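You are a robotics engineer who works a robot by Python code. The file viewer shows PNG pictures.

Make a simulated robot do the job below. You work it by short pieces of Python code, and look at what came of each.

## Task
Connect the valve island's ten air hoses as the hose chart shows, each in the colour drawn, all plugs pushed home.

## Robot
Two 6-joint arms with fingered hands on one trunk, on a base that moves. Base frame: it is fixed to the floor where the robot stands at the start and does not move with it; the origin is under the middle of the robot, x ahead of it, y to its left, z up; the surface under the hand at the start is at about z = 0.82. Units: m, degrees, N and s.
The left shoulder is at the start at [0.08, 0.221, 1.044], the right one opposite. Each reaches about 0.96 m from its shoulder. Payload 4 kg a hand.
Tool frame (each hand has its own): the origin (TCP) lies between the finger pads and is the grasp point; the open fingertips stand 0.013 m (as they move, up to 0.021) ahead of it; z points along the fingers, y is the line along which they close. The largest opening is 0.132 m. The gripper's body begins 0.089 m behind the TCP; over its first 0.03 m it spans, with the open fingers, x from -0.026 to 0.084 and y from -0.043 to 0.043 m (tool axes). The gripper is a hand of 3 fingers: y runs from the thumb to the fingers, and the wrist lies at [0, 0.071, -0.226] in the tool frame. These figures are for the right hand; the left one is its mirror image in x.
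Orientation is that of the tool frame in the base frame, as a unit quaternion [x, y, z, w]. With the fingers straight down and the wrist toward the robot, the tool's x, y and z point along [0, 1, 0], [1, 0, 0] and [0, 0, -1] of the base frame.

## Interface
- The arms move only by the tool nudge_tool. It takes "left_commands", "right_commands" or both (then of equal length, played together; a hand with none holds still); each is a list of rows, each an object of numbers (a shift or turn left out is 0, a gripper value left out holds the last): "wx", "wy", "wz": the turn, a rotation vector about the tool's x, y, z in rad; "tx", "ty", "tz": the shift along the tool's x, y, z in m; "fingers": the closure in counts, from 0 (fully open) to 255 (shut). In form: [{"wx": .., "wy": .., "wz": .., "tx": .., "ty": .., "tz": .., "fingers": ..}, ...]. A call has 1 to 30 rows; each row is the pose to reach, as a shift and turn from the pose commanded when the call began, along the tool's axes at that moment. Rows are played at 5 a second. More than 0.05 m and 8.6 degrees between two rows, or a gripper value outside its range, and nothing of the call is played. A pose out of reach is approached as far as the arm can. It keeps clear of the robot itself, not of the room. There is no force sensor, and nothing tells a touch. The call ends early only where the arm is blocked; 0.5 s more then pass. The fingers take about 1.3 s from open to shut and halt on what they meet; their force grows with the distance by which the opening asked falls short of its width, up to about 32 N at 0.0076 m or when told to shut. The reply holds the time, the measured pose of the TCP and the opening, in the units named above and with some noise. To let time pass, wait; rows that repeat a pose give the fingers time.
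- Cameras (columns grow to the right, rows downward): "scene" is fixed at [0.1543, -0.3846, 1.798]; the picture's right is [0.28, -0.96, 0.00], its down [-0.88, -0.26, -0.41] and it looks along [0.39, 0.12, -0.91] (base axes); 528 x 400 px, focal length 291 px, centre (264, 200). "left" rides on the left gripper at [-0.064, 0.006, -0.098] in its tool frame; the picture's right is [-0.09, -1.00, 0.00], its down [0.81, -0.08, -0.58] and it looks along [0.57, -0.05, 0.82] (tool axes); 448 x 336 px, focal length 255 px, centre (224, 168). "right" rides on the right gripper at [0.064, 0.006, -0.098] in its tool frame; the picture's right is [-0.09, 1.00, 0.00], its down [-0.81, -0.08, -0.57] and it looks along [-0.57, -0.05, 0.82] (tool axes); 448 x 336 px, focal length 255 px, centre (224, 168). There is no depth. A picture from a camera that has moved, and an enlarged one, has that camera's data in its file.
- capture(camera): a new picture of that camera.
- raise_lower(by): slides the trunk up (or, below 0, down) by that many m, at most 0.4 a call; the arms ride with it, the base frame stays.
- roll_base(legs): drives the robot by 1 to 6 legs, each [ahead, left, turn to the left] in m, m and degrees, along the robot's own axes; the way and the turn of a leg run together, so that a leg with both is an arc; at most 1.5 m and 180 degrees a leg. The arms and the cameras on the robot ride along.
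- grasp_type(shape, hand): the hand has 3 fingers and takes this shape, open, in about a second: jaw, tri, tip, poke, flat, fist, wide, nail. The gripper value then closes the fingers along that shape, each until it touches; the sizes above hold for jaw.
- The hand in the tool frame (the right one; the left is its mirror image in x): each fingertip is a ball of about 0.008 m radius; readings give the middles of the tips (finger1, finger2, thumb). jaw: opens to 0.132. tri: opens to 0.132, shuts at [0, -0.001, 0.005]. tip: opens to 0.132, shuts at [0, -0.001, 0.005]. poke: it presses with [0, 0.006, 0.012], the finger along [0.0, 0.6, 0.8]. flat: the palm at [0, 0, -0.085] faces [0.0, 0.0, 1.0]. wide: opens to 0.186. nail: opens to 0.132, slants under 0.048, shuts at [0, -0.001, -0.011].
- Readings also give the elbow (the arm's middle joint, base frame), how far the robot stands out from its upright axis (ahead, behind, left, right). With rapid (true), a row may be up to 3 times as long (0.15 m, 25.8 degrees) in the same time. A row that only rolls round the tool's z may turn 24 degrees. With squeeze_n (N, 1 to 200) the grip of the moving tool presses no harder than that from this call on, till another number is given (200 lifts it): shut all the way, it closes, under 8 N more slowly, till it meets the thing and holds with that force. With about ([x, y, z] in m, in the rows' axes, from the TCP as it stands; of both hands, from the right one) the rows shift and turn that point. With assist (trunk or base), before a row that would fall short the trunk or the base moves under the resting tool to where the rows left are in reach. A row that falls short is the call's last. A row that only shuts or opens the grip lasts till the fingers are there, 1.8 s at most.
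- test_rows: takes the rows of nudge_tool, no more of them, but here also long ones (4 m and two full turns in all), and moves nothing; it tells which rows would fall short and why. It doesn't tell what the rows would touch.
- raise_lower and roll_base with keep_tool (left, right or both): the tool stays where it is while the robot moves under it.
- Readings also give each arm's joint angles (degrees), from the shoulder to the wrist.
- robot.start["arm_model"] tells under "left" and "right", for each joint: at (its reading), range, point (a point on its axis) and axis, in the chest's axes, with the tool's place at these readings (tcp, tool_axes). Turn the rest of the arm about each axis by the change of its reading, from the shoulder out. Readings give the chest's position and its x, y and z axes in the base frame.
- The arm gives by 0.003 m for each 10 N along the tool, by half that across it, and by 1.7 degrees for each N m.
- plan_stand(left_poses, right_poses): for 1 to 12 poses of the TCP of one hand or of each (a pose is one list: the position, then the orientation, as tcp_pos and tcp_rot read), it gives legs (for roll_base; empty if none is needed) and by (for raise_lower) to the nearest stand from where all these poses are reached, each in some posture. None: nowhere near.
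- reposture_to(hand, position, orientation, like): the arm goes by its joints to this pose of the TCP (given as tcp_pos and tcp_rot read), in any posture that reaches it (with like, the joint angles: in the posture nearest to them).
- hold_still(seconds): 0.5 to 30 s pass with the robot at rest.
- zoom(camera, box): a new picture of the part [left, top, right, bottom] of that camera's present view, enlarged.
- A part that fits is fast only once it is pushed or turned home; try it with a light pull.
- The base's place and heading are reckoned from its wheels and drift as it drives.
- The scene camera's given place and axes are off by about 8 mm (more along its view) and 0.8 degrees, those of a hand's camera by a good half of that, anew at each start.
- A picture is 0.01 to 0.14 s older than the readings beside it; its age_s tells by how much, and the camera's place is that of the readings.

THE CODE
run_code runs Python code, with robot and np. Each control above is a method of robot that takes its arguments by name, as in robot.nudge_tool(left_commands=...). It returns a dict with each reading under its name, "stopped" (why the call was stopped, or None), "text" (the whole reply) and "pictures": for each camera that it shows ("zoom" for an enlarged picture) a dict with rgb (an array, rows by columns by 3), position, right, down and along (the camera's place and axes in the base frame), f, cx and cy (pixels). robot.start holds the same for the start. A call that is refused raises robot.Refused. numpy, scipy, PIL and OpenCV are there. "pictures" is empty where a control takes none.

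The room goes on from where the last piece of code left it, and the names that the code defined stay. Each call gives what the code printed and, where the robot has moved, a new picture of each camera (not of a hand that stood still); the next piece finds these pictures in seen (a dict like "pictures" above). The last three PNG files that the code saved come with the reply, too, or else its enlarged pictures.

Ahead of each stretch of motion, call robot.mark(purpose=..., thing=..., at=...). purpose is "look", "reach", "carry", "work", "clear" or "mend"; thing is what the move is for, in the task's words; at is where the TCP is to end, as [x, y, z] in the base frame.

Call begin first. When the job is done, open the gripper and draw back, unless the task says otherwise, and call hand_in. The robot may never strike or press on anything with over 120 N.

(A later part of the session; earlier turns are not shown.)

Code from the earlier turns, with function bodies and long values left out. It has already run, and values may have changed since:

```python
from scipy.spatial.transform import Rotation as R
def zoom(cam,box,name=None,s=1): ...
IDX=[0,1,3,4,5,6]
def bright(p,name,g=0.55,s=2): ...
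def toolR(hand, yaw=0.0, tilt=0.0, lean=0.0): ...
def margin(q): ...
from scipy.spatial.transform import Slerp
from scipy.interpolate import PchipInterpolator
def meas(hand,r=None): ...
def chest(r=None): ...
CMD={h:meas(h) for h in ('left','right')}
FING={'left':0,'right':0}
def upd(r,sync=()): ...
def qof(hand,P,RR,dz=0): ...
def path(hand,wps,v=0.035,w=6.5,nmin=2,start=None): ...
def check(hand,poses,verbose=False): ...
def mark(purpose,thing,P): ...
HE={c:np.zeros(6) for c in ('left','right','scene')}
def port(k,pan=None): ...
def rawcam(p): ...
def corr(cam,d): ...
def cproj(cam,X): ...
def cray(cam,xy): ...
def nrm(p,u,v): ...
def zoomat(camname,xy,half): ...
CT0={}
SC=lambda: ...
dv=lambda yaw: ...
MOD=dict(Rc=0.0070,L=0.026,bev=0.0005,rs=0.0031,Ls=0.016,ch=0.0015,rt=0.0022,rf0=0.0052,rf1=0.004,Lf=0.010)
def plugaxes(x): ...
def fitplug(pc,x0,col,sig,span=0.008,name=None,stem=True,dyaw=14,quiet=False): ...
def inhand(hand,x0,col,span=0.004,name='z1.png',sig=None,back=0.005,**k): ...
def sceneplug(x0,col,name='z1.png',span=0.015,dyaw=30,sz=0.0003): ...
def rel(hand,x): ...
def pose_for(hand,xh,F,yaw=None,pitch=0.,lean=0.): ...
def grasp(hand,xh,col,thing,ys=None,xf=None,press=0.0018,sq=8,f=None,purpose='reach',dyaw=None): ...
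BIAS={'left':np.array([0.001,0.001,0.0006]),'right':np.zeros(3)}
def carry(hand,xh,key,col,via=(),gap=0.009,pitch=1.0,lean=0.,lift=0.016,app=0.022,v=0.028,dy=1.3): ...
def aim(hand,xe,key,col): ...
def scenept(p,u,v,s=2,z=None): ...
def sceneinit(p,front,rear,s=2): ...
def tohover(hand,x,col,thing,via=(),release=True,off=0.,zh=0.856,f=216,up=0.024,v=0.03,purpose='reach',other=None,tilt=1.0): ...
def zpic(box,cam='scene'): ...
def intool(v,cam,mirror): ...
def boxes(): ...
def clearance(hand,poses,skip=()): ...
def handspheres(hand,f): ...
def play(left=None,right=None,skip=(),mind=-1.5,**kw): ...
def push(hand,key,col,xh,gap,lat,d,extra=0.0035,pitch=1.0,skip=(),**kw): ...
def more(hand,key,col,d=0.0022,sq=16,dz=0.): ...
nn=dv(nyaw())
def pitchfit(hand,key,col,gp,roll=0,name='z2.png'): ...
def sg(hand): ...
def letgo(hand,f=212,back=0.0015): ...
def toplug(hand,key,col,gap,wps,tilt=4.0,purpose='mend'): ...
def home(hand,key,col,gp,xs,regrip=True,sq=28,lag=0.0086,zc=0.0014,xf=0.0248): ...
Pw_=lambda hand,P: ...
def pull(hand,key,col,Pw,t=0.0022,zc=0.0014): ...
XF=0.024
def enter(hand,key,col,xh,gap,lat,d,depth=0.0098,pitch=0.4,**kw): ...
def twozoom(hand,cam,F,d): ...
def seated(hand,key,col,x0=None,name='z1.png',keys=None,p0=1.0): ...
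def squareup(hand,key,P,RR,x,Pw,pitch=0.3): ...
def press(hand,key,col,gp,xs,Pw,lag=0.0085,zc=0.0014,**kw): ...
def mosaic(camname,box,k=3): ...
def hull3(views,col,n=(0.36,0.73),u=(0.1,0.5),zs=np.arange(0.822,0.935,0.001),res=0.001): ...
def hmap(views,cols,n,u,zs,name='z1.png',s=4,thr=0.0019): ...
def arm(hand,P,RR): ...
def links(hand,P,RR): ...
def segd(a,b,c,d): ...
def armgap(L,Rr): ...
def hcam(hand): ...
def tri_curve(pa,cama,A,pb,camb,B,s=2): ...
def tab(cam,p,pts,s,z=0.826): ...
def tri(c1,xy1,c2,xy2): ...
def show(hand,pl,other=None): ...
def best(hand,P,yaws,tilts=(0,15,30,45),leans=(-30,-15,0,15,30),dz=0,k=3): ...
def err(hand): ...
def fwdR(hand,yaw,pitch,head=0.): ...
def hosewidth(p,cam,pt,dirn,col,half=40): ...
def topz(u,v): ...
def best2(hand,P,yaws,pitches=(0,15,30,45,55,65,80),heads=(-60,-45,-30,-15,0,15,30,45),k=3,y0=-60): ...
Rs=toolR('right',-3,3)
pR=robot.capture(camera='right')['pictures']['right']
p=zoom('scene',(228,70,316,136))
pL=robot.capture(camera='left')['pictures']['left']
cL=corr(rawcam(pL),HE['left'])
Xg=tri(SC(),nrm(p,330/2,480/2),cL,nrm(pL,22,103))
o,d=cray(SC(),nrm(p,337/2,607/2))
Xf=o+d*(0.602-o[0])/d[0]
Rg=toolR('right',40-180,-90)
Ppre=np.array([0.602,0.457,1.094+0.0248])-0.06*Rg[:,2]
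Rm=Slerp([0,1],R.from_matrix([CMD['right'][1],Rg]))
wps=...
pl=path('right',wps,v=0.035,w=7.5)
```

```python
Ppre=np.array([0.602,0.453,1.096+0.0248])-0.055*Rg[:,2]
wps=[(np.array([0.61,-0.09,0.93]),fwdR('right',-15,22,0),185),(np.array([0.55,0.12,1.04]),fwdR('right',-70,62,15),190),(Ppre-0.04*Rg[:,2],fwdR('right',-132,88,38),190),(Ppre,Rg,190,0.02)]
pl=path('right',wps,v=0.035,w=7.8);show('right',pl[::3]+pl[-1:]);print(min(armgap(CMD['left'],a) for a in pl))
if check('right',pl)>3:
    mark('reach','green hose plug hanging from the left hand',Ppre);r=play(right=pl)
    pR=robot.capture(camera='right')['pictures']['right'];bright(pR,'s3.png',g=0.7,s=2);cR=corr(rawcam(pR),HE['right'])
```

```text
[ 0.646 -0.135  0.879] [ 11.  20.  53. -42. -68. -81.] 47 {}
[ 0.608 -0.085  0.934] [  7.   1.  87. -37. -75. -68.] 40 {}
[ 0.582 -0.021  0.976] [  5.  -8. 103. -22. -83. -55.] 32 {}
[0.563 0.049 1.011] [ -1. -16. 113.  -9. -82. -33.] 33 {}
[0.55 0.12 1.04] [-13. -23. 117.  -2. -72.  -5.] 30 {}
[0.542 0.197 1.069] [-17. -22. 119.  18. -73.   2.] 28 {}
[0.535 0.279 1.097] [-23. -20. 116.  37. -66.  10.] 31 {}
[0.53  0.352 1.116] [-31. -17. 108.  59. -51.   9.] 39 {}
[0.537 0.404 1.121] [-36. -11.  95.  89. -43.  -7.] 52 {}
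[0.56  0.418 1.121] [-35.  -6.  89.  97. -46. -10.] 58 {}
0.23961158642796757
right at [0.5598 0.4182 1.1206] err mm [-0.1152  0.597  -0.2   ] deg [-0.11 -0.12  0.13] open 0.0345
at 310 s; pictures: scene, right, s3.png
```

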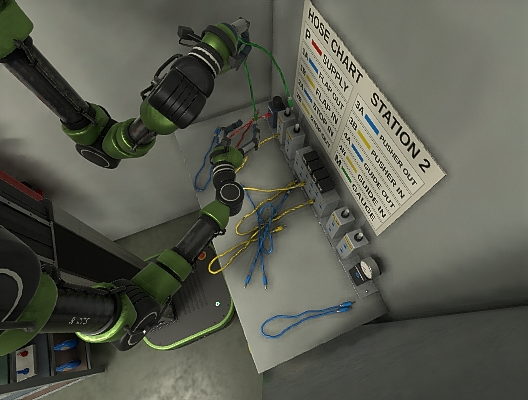

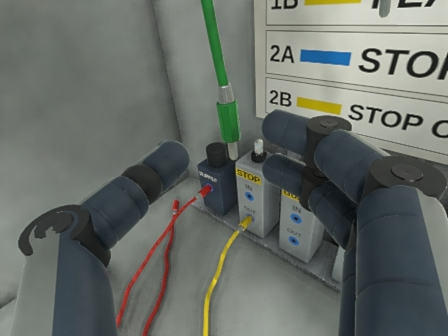

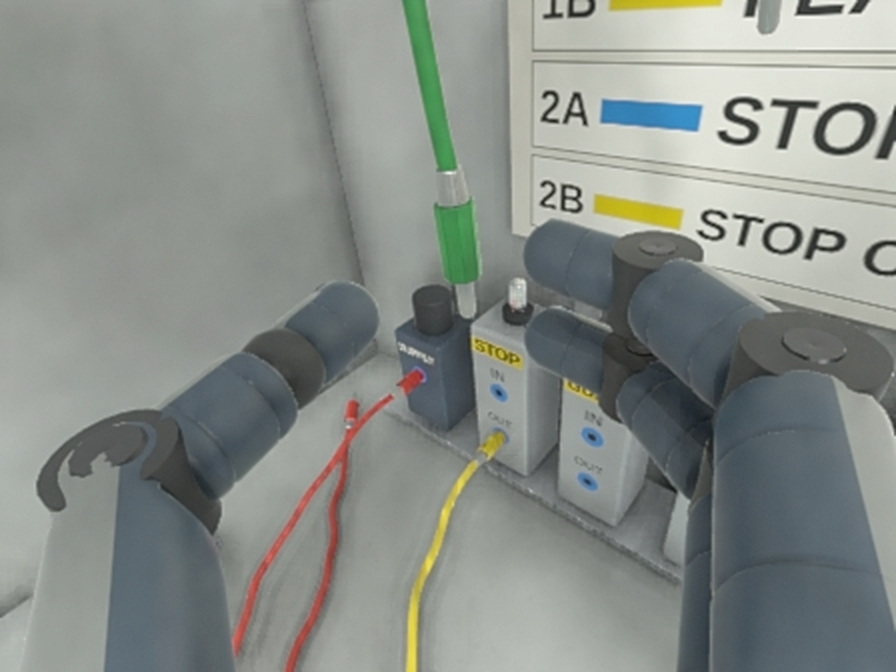

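```python
def airfit(hand,x0,col,span=0.008,scene=False,name='z1.png',sig=(.02,.02,.02,20,15,600)):
    H=toolR(hand);cam=corr(CT0[hand],HE[hand]);cam=(H@cam[0],H@cam[1])
    c=np.array(x0[:3])-dv(x0[3])*0.008;Y=(c-cam[0])@cam[1];z=zoomat(hand,Y[:2]/Y[2],(0.026+span*0.5)/Y[2])
    x=fitplug([(z,cam)],x0,col,sig,span,None,quiet=True);x=fitplug([(z,cam)],x,col,sig,0,name)
    if scene:
        P,RR=meas(hand);M=H@RR.T;cs=SC();cs=(M@(cs[0]-P),M@cs[1]);zs=zoomat('scene',cproj(cs,x[:3]),0.01)
        xs=fitplug([(zs,cs)],x,col,[.01,.01,.01,3,15,600],0.006,'z2.png',dyaw=4)
    return x
xh=airfit('right',[0.022,0.003,-0.055,6,0,0],'green',scene=True)
```

```text
plug [ 0.018   0.0028 -0.0523] yaw 2.3 pitch 1.7 roll 14 n [135, 52, 22] med res 0.33 score None
plug [ 0.0183  0.003  -0.0526] yaw 2.0 pitch -0.2 roll 17 n [51, 17, 10] med res 0.26 score 0.84
at 310 s; pictures: z1.png, z2.png
```

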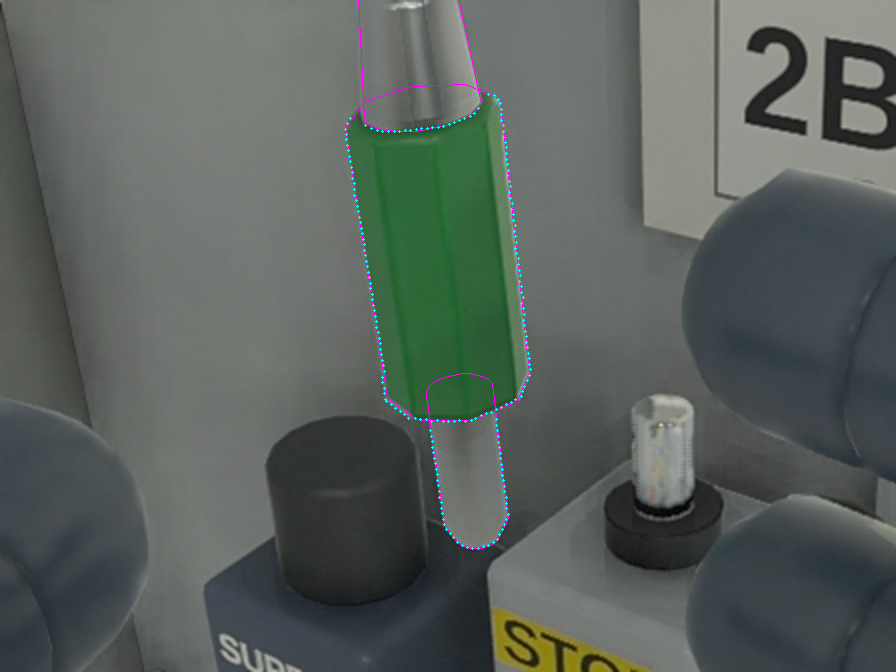

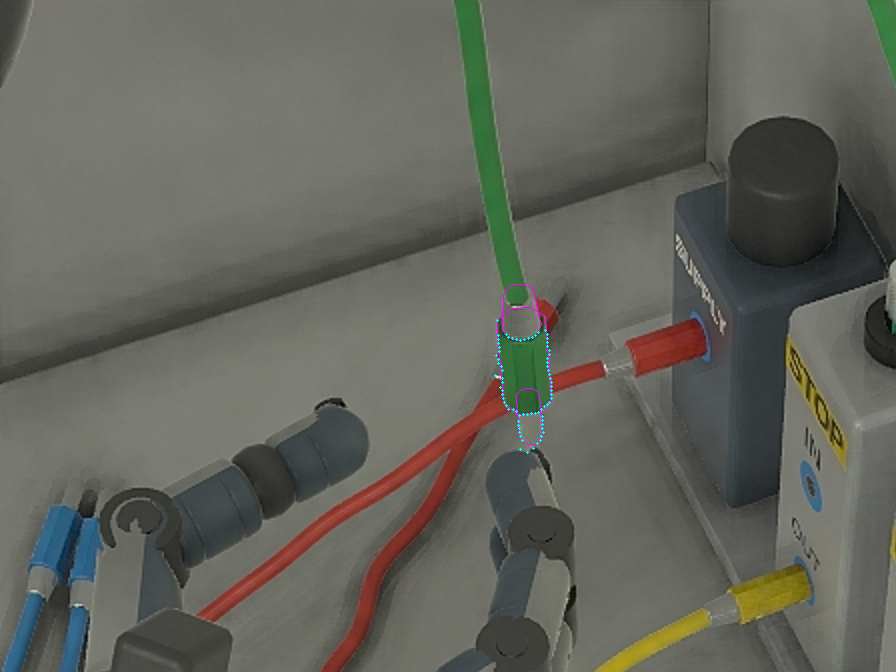

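```python
def around(hand,xh,xw=None):
    """commanded pose at which the plug now seen at xh lies at xw in the hand frame"""
    xw=np.array([0.0248,0.002*sg(hand),-0.0040,2.5*sg(hand),0,0]) if xw is None else np.array(xw,float)
    P,RR=CMD[hand];Hh=RR@toolR(hand).T;X=P+Hh@xh[:3]
    dR=R.from_rotvec(np.cross(plugaxes(xw)[:,0],plugaxes(xh)[:,0])).as_matrix();Hn=Hh@dR
    return X-Hn@xw[:3],Hn@toolR(hand)
xh[4]=0.8;Pn,Rn=around('right',xh)
mark('reach','green hose plug hanging from the left hand',Pn)
r=play(right=path('right',[(Pn-0.015*Rn[:,2],Rn,200,0.016),(Pn,Rn,205,0.008)]))
xh=airfit('right',[0.0248,-0.002,-0.004,-2.5,0,14],'green',span=0.003,sig=(.004,.004,.004,5,4,600))
```

```text
right at [0.5982 0.4466 1.1283] err mm [-0.7368 -0.2312  0.6054] deg [-0.29 -0.24 -0.  ] open 0.0271
plug [ 0.0237 -0.0012 -0.0053] yaw -2.6 pitch -0.8 roll 16 n [127, 40, 27] med res 0.43 score None
at 312 s; pictures: scene, right, z1.png
```

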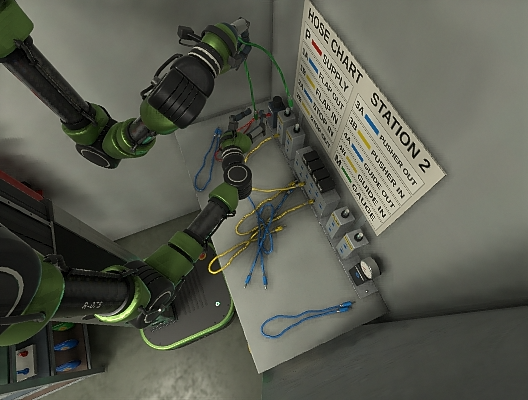

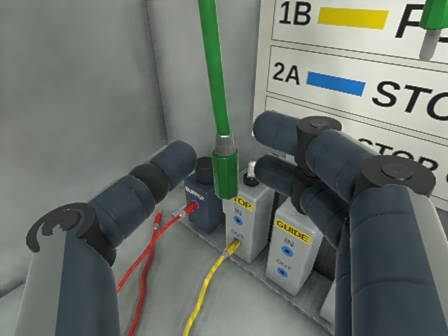

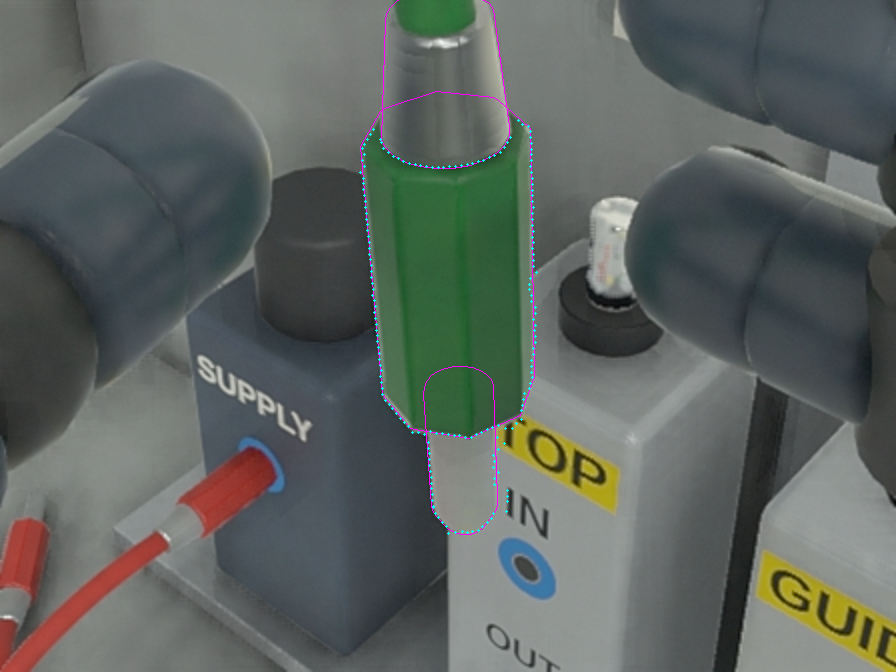

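```python
Pn,Rn=around('right',xh,[0.0245,-0.0015,-0.0038,-2.6,-0.5,0])
mark('reach','green hose plug hanging from the left hand',Pn)
r=play(right=[(Pn,Rn,205),(Pn,Rn,255),(Pn,Rn,255)],squeeze_n=24);print(r['right_fingertips'])
xh=airfit('right',[0.0245,-0.002,-0.004,-3,0,16],'green',span=0.003,sig=(.004,.004,.002,5,4,600))
```

```text
right at [0.5988 0.4472 1.1283] err mm [-1.2871 -0.2665 -0.1432] deg [-0.42  0.01  0.07] open 0.0068
[[0.0119, 0.0102, 0.0055], [-0.0118, 0.0118, 0.0054], [-0.0008, -0.0118, 0.0035]]
plug [ 0.0266 -0.0027 -0.003 ] yaw -5.9 pitch 0.9 roll 7 n [111, 39, 17] med res 0.54 score None
at 314 s; pictures: scene, right, z1.png
```

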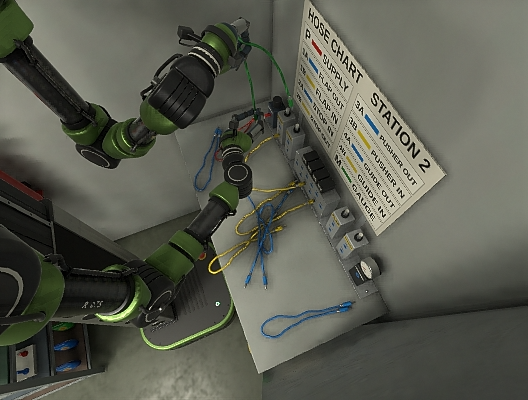

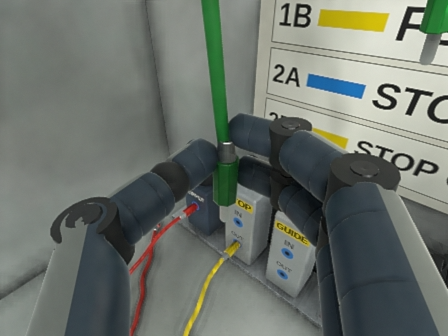

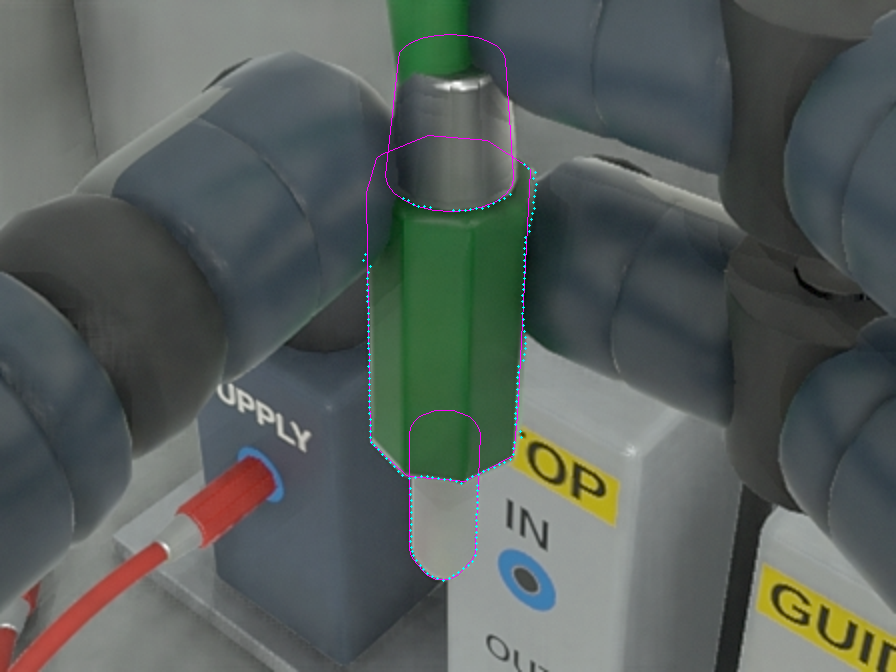

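```python
def path2(keys,v=0.03,w=7.0):
    """both hands through common key poses [(PL,RL,PR,RR[,speed])]"""
    K=[(*CMD['left'],*CMD['right'])]+[(np.array(k[0],float),k[1],np.array(k[2],float),k[3]) for k in keys];s=[0]
    for i,(a,b) in enumerate(zip(K[:-1],K[1:])):
        vv=keys[i][4] if len(keys[i])>4 else v
        s.append(s[-1]+max(max(np.linalg.norm(a[j]-b[j])/vv,np.degrees(R.from_matrix(a[j+1]@b[j+1].T).magnitude())/w) for j in (0,2)))
    s=np.array(s);N=int(np.ceil(s[-1]+1.5))
    while True:
        sp=np.minimum(1,np.minimum(np.arange(N)+1,N-np.arange(N))/2.5);t=np.minimum(np.cumsum(sp)/sp.sum()*s[-1],s[-1]);out=[]
        for j,h in ((0,'left'),(2,'right')):
            fp=PchipInterpolator(s,np.array([k[j] for k in K]));sl=Slerp(s,R.from_matrix(np.array([k[j+1] for k in K])))
            out.append([(fp(x),sl(x).as_matrix(),FING[h]) for x in t])
        if all(np.linalg.norm(a[0]-b[0])<0.048 and np.degrees(R.from_matrix(a[1]@b[1].T).magnitude())<8.3 for o,h in zip(out,('left','right')) for a,b in zip([CMD[h]]+o[:-1],o)): return out
        N+=1
def handgap(L,Rr):
    a=handspheres('left',L[2]);b=handspheres('right',Rr[2]);A=a[:,:3]@L[1].T+L[0];B=b[:,:3]@Rr[1].T+Rr[0]
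    return (np.linalg.norm(A[:,None]-B[None],axis=2)-a[:,3:4]-b[None,:,3]).min()
def show2(pl,pr,step=2):
    for a,b in list(zip(pl,pr))[::step]+[(pl[-1],pr[-1])]:
        qa,qb=qof('left',*a[:2]),qof('right',*b[:2])
        print(a[0].round(2),None if qa is None else qa[IDX][3:].round(),round(margin(qa)),'|',b[0].round(2),None if qb is None else qb[IDX][3:].round(),round(margin(qb)),'| d %.2f gap %.2f hg %.2f'%(np.linalg.norm(a[0]-b[0]),armgap(a,b),handgap(a,b)),clearance('right',[b]))
keys=[((0.57,0.33,1.30),fwdR('left',-50,45,15),(0.58,0.25,1.09),fwdR('right',-120,82,30)),
      ((0.57,0.20,1.19),fwdR('left',-30,42,-25),(0.60,0.04,1.04),fwdR('right',-75,60,30)),
      ((0.56,0.115,1.09),fwdR('left',-15,42,-50),(0.62,-0.07,0.98),fwdR('right',-35,42,40))]
pl,pr=path2(keys);show2(pl,pr)
```

```text
[0.57 0.42 1.38] [ -86.  -73. -148.] 11 | [0.6  0.44 1.13] [ 88. -46.  -6.] 61 | d 0.25 gap 0.25 hg 0.14 {}
[0.57 0.4  1.36] [ -84.  -78. -141.] 12 | [0.59 0.38 1.12] [ 78. -48.  -2.] 54 | d 0.24 gap 0.24 hg 0.14 {}
[0.57 0.37 1.33] [ -81.  -82. -132.] 12 | [0.58 0.33 1.11] [ 70. -52.  -1.] 48 | d 0.23 gap 0.23 hg 0.13 {}
[0.57 0.34 1.31] [ -77.  -85. -122.] 13 | [0.58 0.27 1.09] [ 64. -57.  -4.] 44 | d 0.23 gap 0.23 hg 0.13 {}
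[0.57 0.31 1.28] [ -73.  -89. -111.] 16 | [0.58 0.21 1.08] [ 55. -68.  -8.] 41 | d 0.22 gap 0.22 hg 0.13 {}
[0.57 0.27 1.25] [ -68.  -93. -100.] 19 | [0.59 0.15 1.07] [ 44. -80. -15.] 35 | d 0.22 gap 0.22 hg 0.13 {}
[0.57 0.24 1.22] [-62. -95. -88.] 20 | [0.59 0.09 1.06] [ 34. -88. -25.] 27 | d 0.22 gap 0.22 hg 0.13 {}
[0.57 0.2  1.19] [-55. -94. -75.] 21 | [0.6  0.04 1.04] [ 23. -90. -34.] 25 | d 0.22 gap 0.22 hg 0.13 {}
[0.57 0.17 1.16] [-48. -95. -67.] 20 | [0.61 0.   1.02] [ 15. -92. -48.] 23 | d 0.22 gap 0.22 hg 0.14 {}
[0.57 0.14 1.13] [-40. -94. -59.] 21 | [ 0.61 -0.04  1.  ] [  7. -90. -61.] 25 | d 0.22 gap 0.22 hg 0.15 {}
[0.56 0.12 1.1 ] [-33. -92. -52.] 23 | [ 0.62 -0.06  0.98] [ -0. -86. -72.] 29 | d 0.22 gap 0.22 hg 0.15 {}
[0.56 0.12 1.09] [-31. -91. -51.] 24 | [ 0.62 -0.07  0.98] [ -2. -84. -74.] 31 | d 0.22 gap 0.22 hg 0.15 {}
at 314 s; pictures: none, as the robot has not moved
```

```python
mark('carry','green hose plug to GAUGE',pr[-1][0])
r=play(left=pl,right=pr);print(r['right_fingertips'])
p=zoom('scene',(225,170,405,306));bright(p,'s1.png',g=0.7,s=2.2)
pL=robot.capture(camera='left')['pictures']['left'];bright(pL,'s3.png',g=0.7,s=2);cL=corr(rawcam(pL),HE['left'])
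```

```text
left at [0.5582 0.1126 1.093 ] err mm [-1.8279 -2.3687  3.    ] deg [-0.3   0.42 -0.42] open 0.0
right at [ 0.6213 -0.0687  0.9798] err mm [ 1.3151  1.279  -0.2   ] deg [-0.24 -0.17  0.05] open 0.0069
[[0.0119, 0.0102, 0.0055], [-0.0118, 0.0118, 0.0054], [0.0004, -0.0111, 0.0031]]
at 319 s; pictures: scene, right, left, s1.png, s3.png
```

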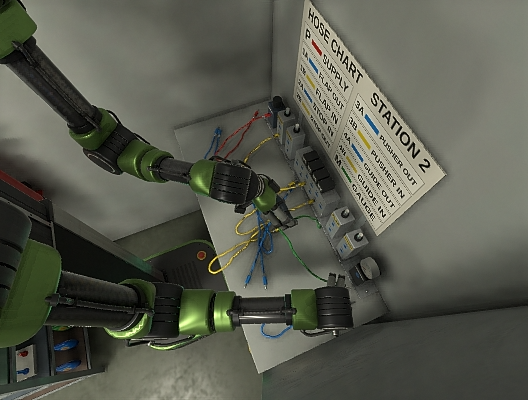

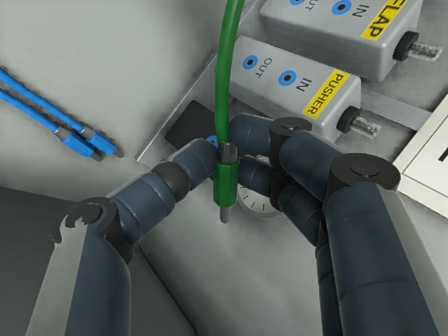

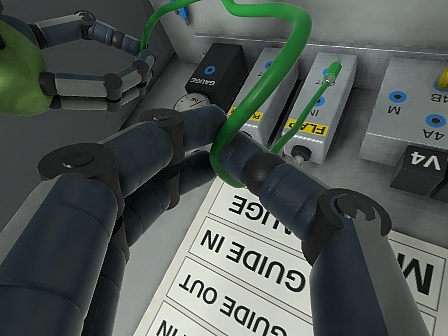

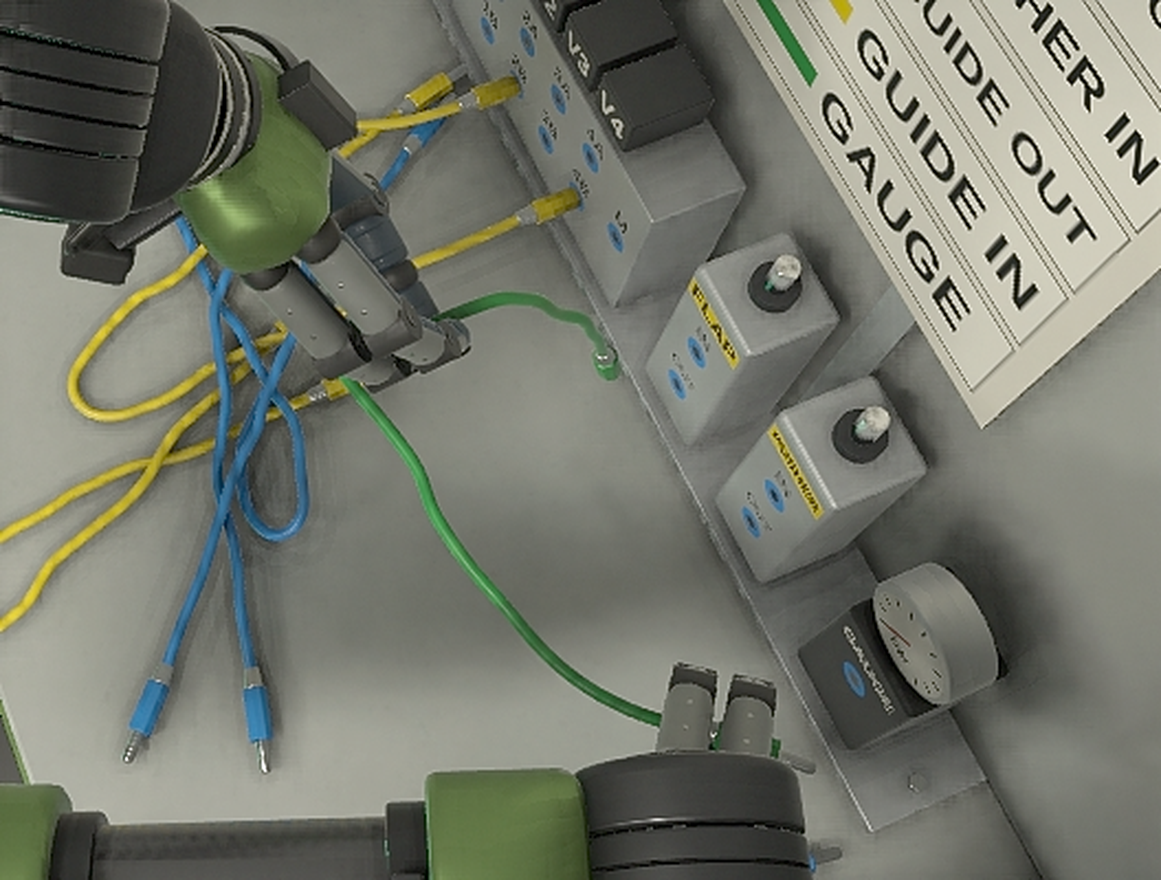

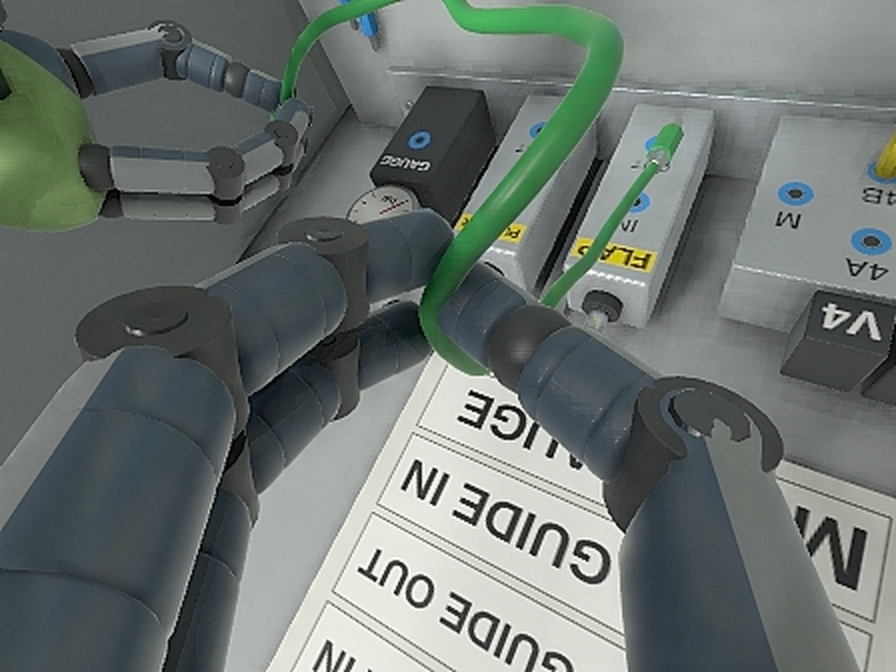

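```python
keys=[((0.535,0.105,1.035),fwdR('left',-8,40,-55),(0.62,-0.075,0.965),fwdR('right',-30,40,42),0.014),
      ((0.49,0.07,0.955),fwdR('left',2,38,-65),(0.625,-0.08,0.945),fwdR('right',-25,38,45),0.018),
      ((0.455,0.04,0.878),fwdR('left',12,34,-72),(0.63,-0.08,0.935),fwdR('right',-20,36,48),0.018)]
pl,pr=path2(keys);show2(pl,pr,4)
mark('carry','green hose: free plug laid in the FLAP lane',pl[-1][0])
r=play(left=pl,right=pr);print(r['right_fingertips'])
p=zoom('scene',(225,170,405,306));bright(p,'s1.png',g=0.7,s=2.2)
pL=robot.capture(camera='left')['pictures']['left'];bright(pL,'s3.png',g=0.7,s=2);cL=corr(rawcam(pL),HE['left'])
```

```text
[0.56 0.11 1.09] [-30. -91. -50.] 24 | [ 0.62 -0.07  0.98] [ -2. -84. -74.] 31 | d 0.22 gap 0.22 hg 0.15 {}
[0.54 0.11 1.04] [-25. -91. -43.] 24 | [ 0.62 -0.07  0.97] [ -4. -82. -77.] 33 | d 0.21 gap 0.21 hg 0.14 {}
[0.51 0.08 0.98] [-18. -89. -35.] 26 | [ 0.62 -0.08  0.95] [ -5. -79. -80.] 36 | d 0.20 gap 0.20 hg 0.13 {}
[0.48 0.06 0.93] [-11. -85. -27.] 30 | [ 0.63 -0.08  0.94] [ -6. -76. -83.] 39 | d 0.21 gap 0.19 hg 0.12 {}
[0.46 0.04 0.88] [ -5. -80. -21.] 35 | [ 0.63 -0.08  0.94] [ -7. -75. -85.] 40 | d 0.22 gap 0.18 hg 0.13 {}
[0.46 0.04 0.88] [ -5. -80. -21.] 35 | [ 0.63 -0.08  0.94] [ -7. -75. -85.] 40 | d 0.22 gap 0.18 hg 0.13 {}
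left at [0.4532 0.0375 0.8794] err mm [-1.8344 -2.5377  1.4   ] deg [ 0.07 -0.06 -0.19] open 0.0
right at [ 0.6305 -0.0813  0.9362] err mm [ 0.5327 -1.3323  1.2   ] deg [-0.16 -0.01  0.14] open 0.0069
[[0.0119, 0.0102, 0.0055], [-0.0118, 0.0118, 0.0054], [0.0004, -0.0111, 0.0031]]
at 323 s; pictures: scene, right, left, s1.png, s3.png
```

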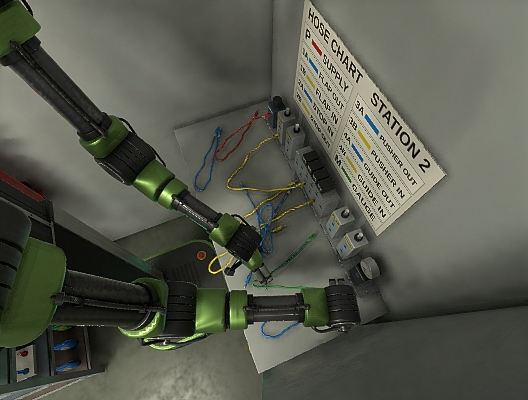

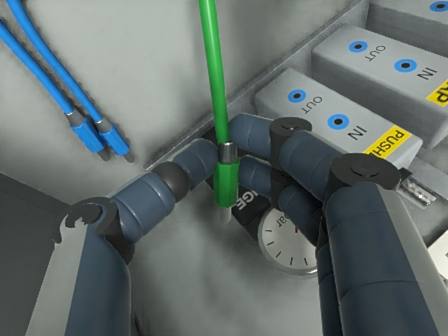

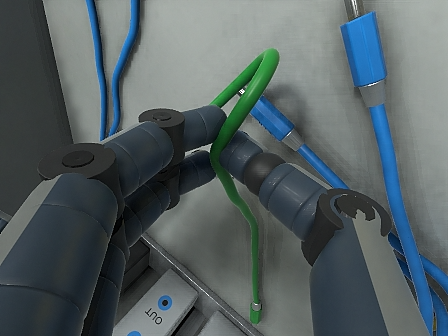

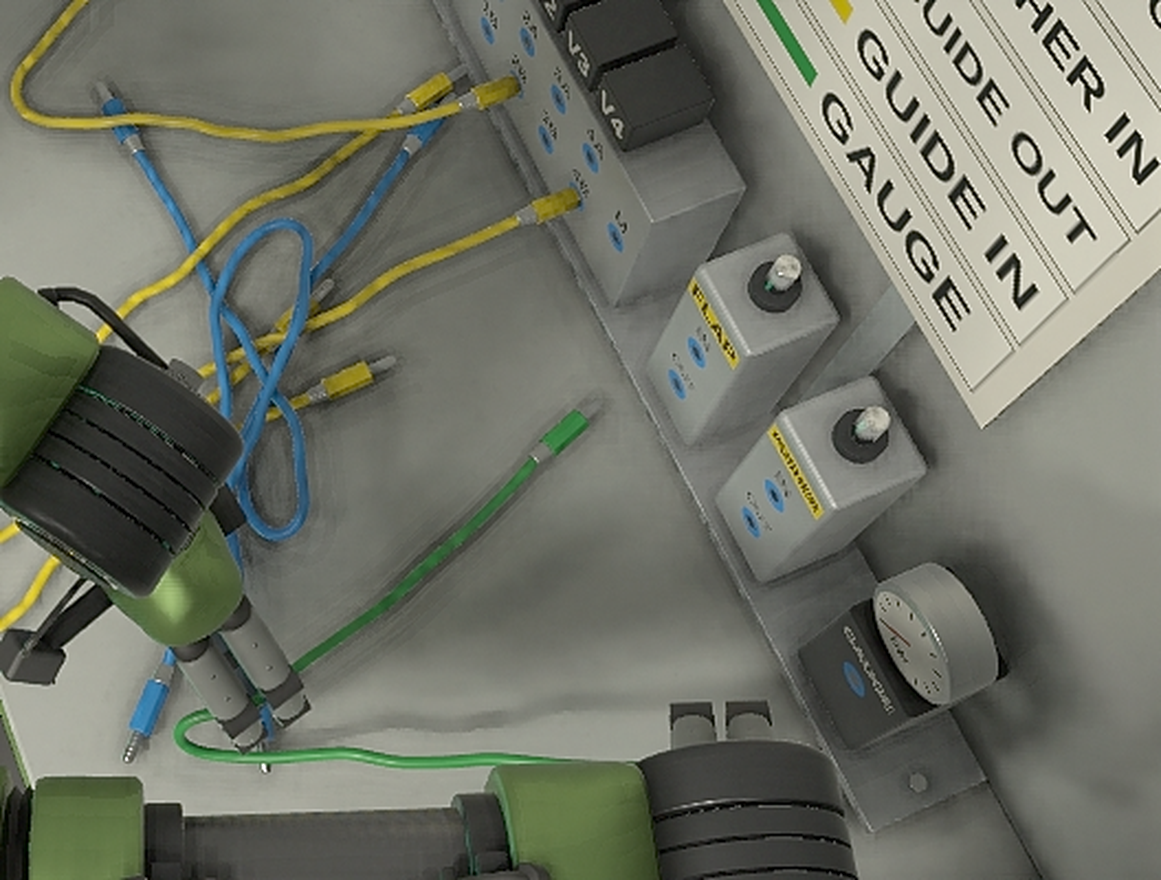

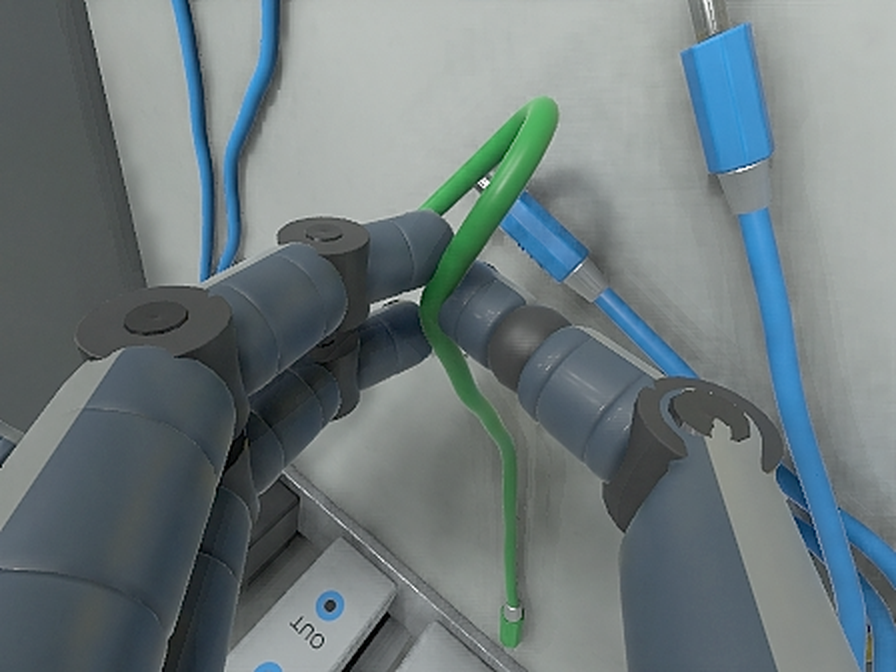

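```python
P0,R0=CMD['left'];zt=R0[:,2]
mark('clear','green hose laid down',P0-0.07*zt)
r=play(left=[(P0,R0,215),(P0-0.004*zt,R0,180),(P0-0.018*zt,R0,170),(P0-0.04*zt+[0,0.005,0],R0,170),(P0-0.06*zt+[0,0.015,0],R0,170),(P0-0.07*zt+[0,0.025,0],R0,170)])
print(armgap(CMD['left'],CMD['right']))
p=zoom('scene',(205,190,385,326));bright(p,'s1.png',g=0.7,s=2.2)
```

```text
left at [0.4423 0.0991 0.938 ] err mm [-0.5547 -3.1208  1.9674] deg [ 0.12 -0.16 -0.16] open 0.0432
0.21895707681131912
at 325 s; pictures: scene, left, s1.png
```

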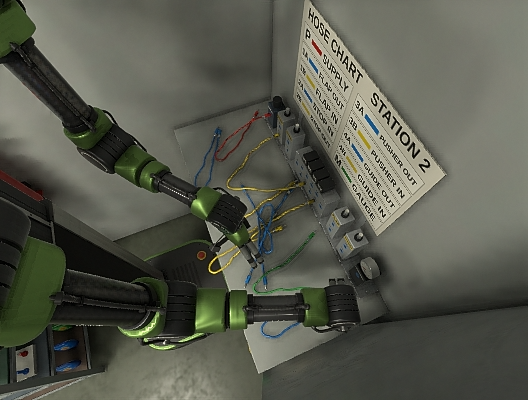

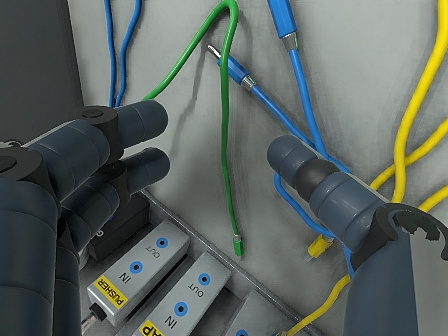

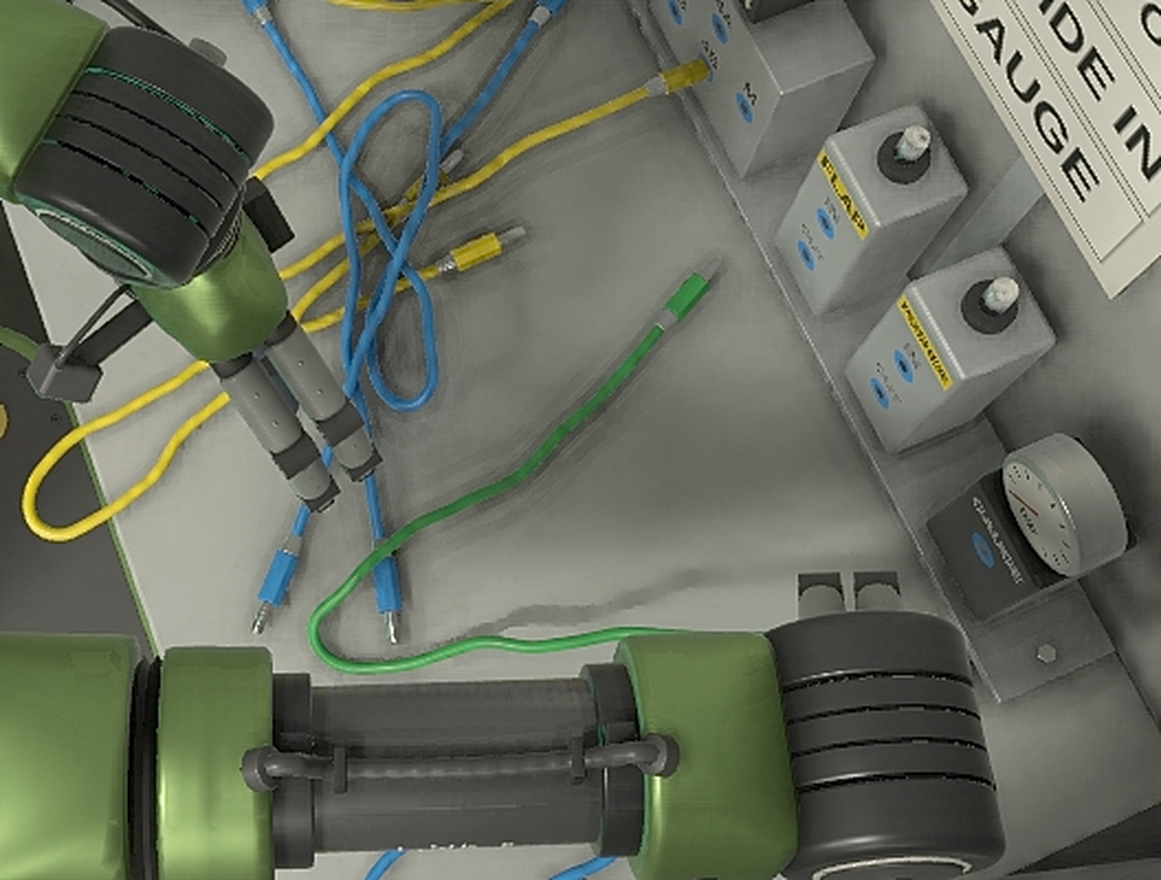

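```python
ok=True
for dz in (-0.07,-0.135):
    for h in ('left','right'):
        q=qof(h,*CMD[h],dz);print(h,dz,q[IDX].round(),round(margin(q)));ok&=margin(q)>4
if ok:
    mark('carry','green hose plug to GAUGE',CMD['right'][0])
    r=robot.raise_lower(by=-0.135,keep_tool='both');old=dict(CMD);upd(r,('left','right'));print(chest()[0],[(CMD[h][0]-old[h][0]).round(4) for h in old],armgap(CMD['left'],CMD['right']))
```

```text
left -0.07 [ -50.    2.   98.   -6. -105.  -27.] 10
right -0.07 [ 21.   7.  92.  -7. -87. -87.] 28
left -0.135 [ -50.    4.  107.   -6. -116.  -29.] -1
right -0.135 [ 21.   8. 102.  -7. -97. -88.] 18
at 325 s; pictures: none, as the robot has not moved
```

```python
xPa=sceneplug(sceneinit(p,(270,600),(287,555),2.2),'blue')
xh=inhand('right',xh,'green',span=0.003,dyaw=4,sig=[.003,.002,.001,4,2,600],name=None)
BIAS['right']=np.array([0.0008,-0.0005,0.001]);BIAS['left']=np.array([-0.001,-0.0025,0.0018])
P1,R1=pose_for('right',xh,port('GAUGE')-nn*(MOD['Ls']+0.009),pitch=1.0);P1=P1-BIAS['right']
pr=path('right',[(P1-nn*0.022+[0,0,0.004],R1,255,0.02),(P1,R1,255,0.012)])
g=xPa[:3]-XF*dv(xPa[3]);hov=np.r_[g[:2],0.866]-BIAS['left'];Rh=toolR('left',xPa[3],1.5)
pl=path('left',[(np.array([0.425,0.11,0.92]),fwdR('left',-60,16,-80),195),(hov,Rh,212,0.018)],w=7.8)
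n=max(len(pl),len(pr));print(check('left',pl),check('right',pr),min(armgap(a,b) for a,b in zip(pl+[pl[-1]]*(n-len(pl)),pr+[pr[-1]]*(n-len(pr)))))
```

```text
plug [0.3982 0.0548 0.8287] yaw -134.6 pitch 0.0 roll -3 n [55, 31, 0] med res 0.44 score 0.91
plug [ 0.0265 -0.0023 -0.0019] yaw -6.1 pitch 2.1 roll 10 n [112, 41, 23] med res 0.42 score 0.9
14.618467058977643 38.995012019381946 0.13775003733157537
at 325 s; pictures: z1.png
```

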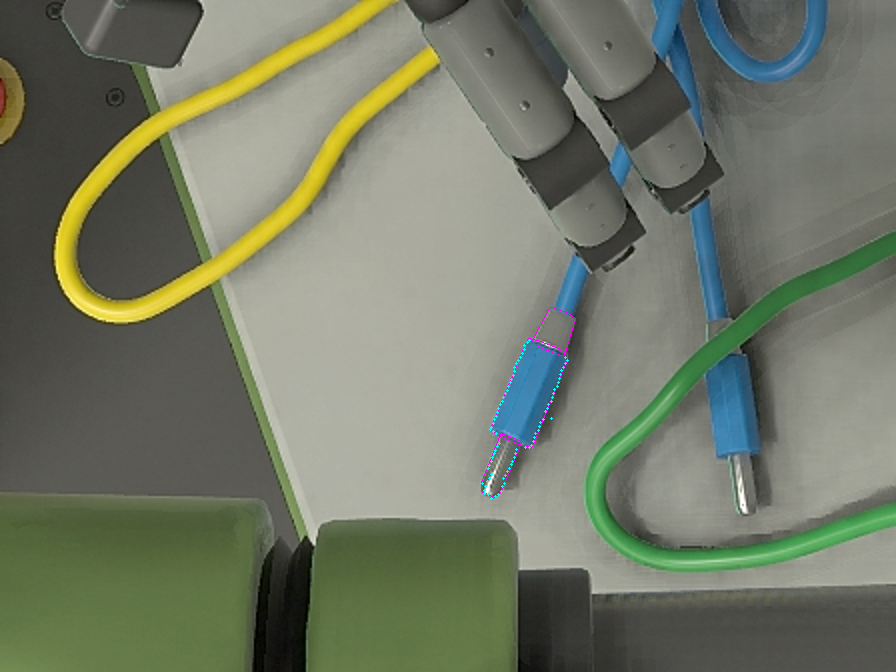

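```python
print(min(armgap(a,CMD['right']) for a in pl))
mark('reach','blue hose plug for GUIDE OUT',hov)
r=play(left=pl)
xl=inhand('left',rel('left',xPa),'blue',span=0.008,sig=[.02,.02,.002,20,.5,600],back=0.008)
```

```text
0.17833185361406093
left at [0.4141 0.0722 0.8657] err mm [-1.9431 -2.1885  1.5   ] deg [-0.14  0.18 -0.1 ] open 0.0251
plug [ 0.0225  0.0011 -0.0392] yaw -0.7 pitch -1.8 roll -1 n [134, 46, 25] med res 0.39 score 0.92
at 330 s; pictures: scene, left, z1.png
```

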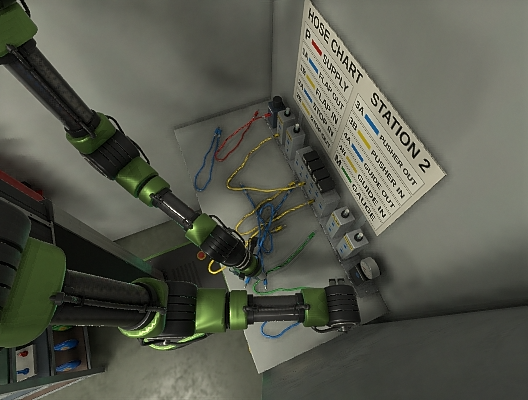

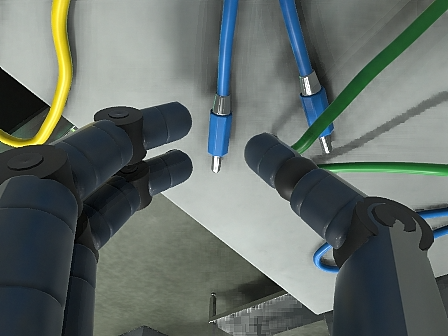

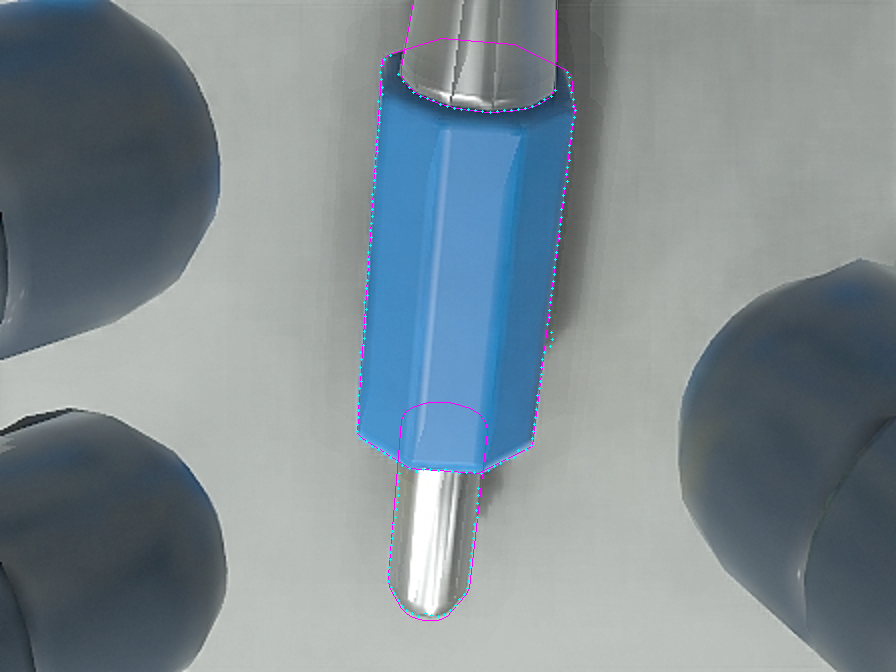

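```python
xl=grasp('left',xl,'blue','blue hose plug for GUIDE OUT')
```

```text
left at [0.4158 0.0734 0.8327] err mm [-1.2025 -0.992   2.7646] deg [-0.05  0.1   0.25] open 0.0178
[[-0.0115, 0.012, 0.0033], [0.012, 0.013, 0.0039], [0.0003, -0.0122, 0.002]]
plug [ 0.0253  0.001  -0.0062] yaw 3.2 pitch -2.1 roll -2 n [112, 37, 23] med res 0.31 score 0.79
at 332 s; pictures: scene, left, z1.png
```

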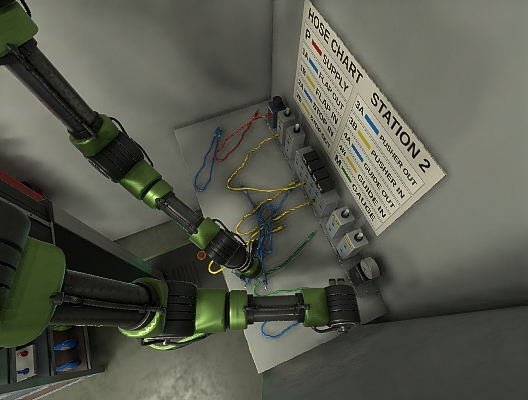

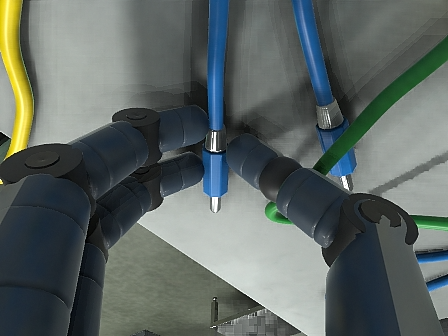

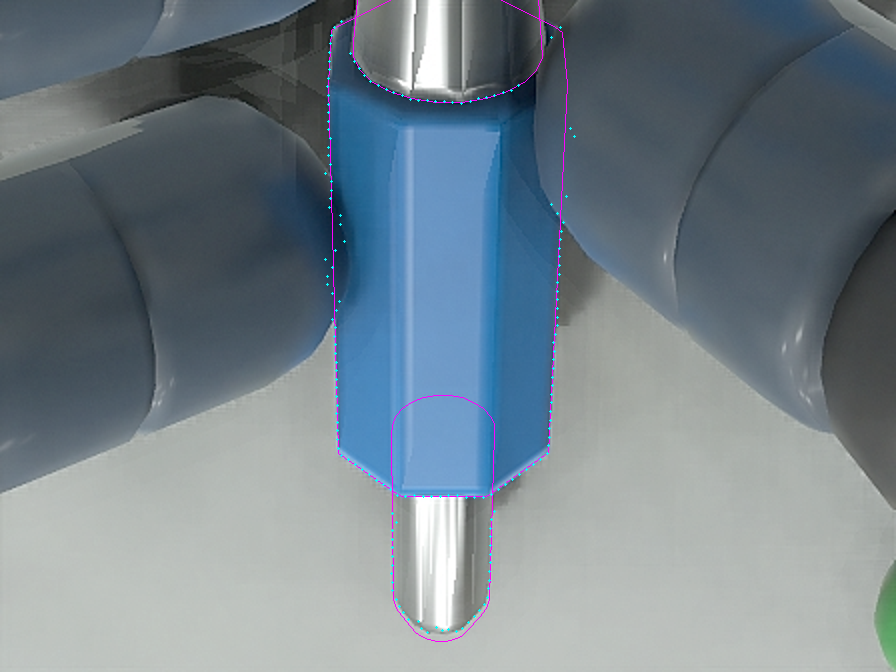

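```python
P0,R0=CMD['left']
pl=path('left',[(P0+[0.003,0.003,0.025],R0,255,0.009),(np.array([0.47,0.15,0.96]),toolR('left',-105,3),255,0.025),(np.array([0.51,0.29,1.02]),toolR('left',-70,8),255,0.028),(np.array([0.43,0.48,0.97]),toolR('left',-40,8),255,0.03),
   (np.array([0.345,0.62,0.93]),toolR('left',-10,8),255,0.028),(np.array([0.48,0.60,0.93]),toolR('left',10,6),255,0.03),(np.array([0.61,0.48,0.925]),toolR('left',3,4),255,0.028)],w=7.5)
prd=[(*CMD['right'],255)]*12+pr
n=len(pl);print(n,check('left',pl),min(armgap(a,b) for a,b in zip(pl,prd+[prd[-1]]*(n-len(prd)))))
mark('carry','blue hose plug to GUIDE OUT, green hose plug to GAUGE',pl[-1][0])
r=play(left=pl,right=prd);print(r['left_fingertips'],r['right_fingertips'])
p=zoom('scene',(170,130,370,282));bright(p,'s1.png',g=0.7,s=2.2)
xh,gap,lat,d=aim('right',xh,'GAUGE','green')
```

```text
40 13.70245011894957 0.19812216405595276
left at [0.3775 0.5653 0.9471] err mm [-232.5069   85.3197   22.1   ] deg [ -1.11  -4.03 -28.73] open 0.0
right at [ 0.6704 -0.0661  0.8947] err mm [1.537  0.3097 2.0231] deg [ 0.17 -0.23  0.29] open 0.0075
[[-0.0119, 0.0033, 0.0044], [0.0119, 0.0036, 0.0042], [-0.0008, -0.0033, 0.003]] [[0.0119, 0.0102, 0.0055], [-0.0118, 0.0118, 0.0054], [0.0004, -0.0111, 0.0031]]
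plug [ 0.0264 -0.0021 -0.0008] yaw -6.3 pitch 3.5 roll 9 n [115, 41, 23] med res 0.40 score 0.94
right {'GAUGE': [-0.79, -0.3, 8.564, 105]}
GAUGE tip gap 8.5 mm, off u 1.46 z 2.40, yaw 0.0 pitch 2.6; body gap 24.2 | hand-cmd [1.4 0.7 1.5]
at 343 s; pictures: scene, right, left, s1.png, z1.png
```

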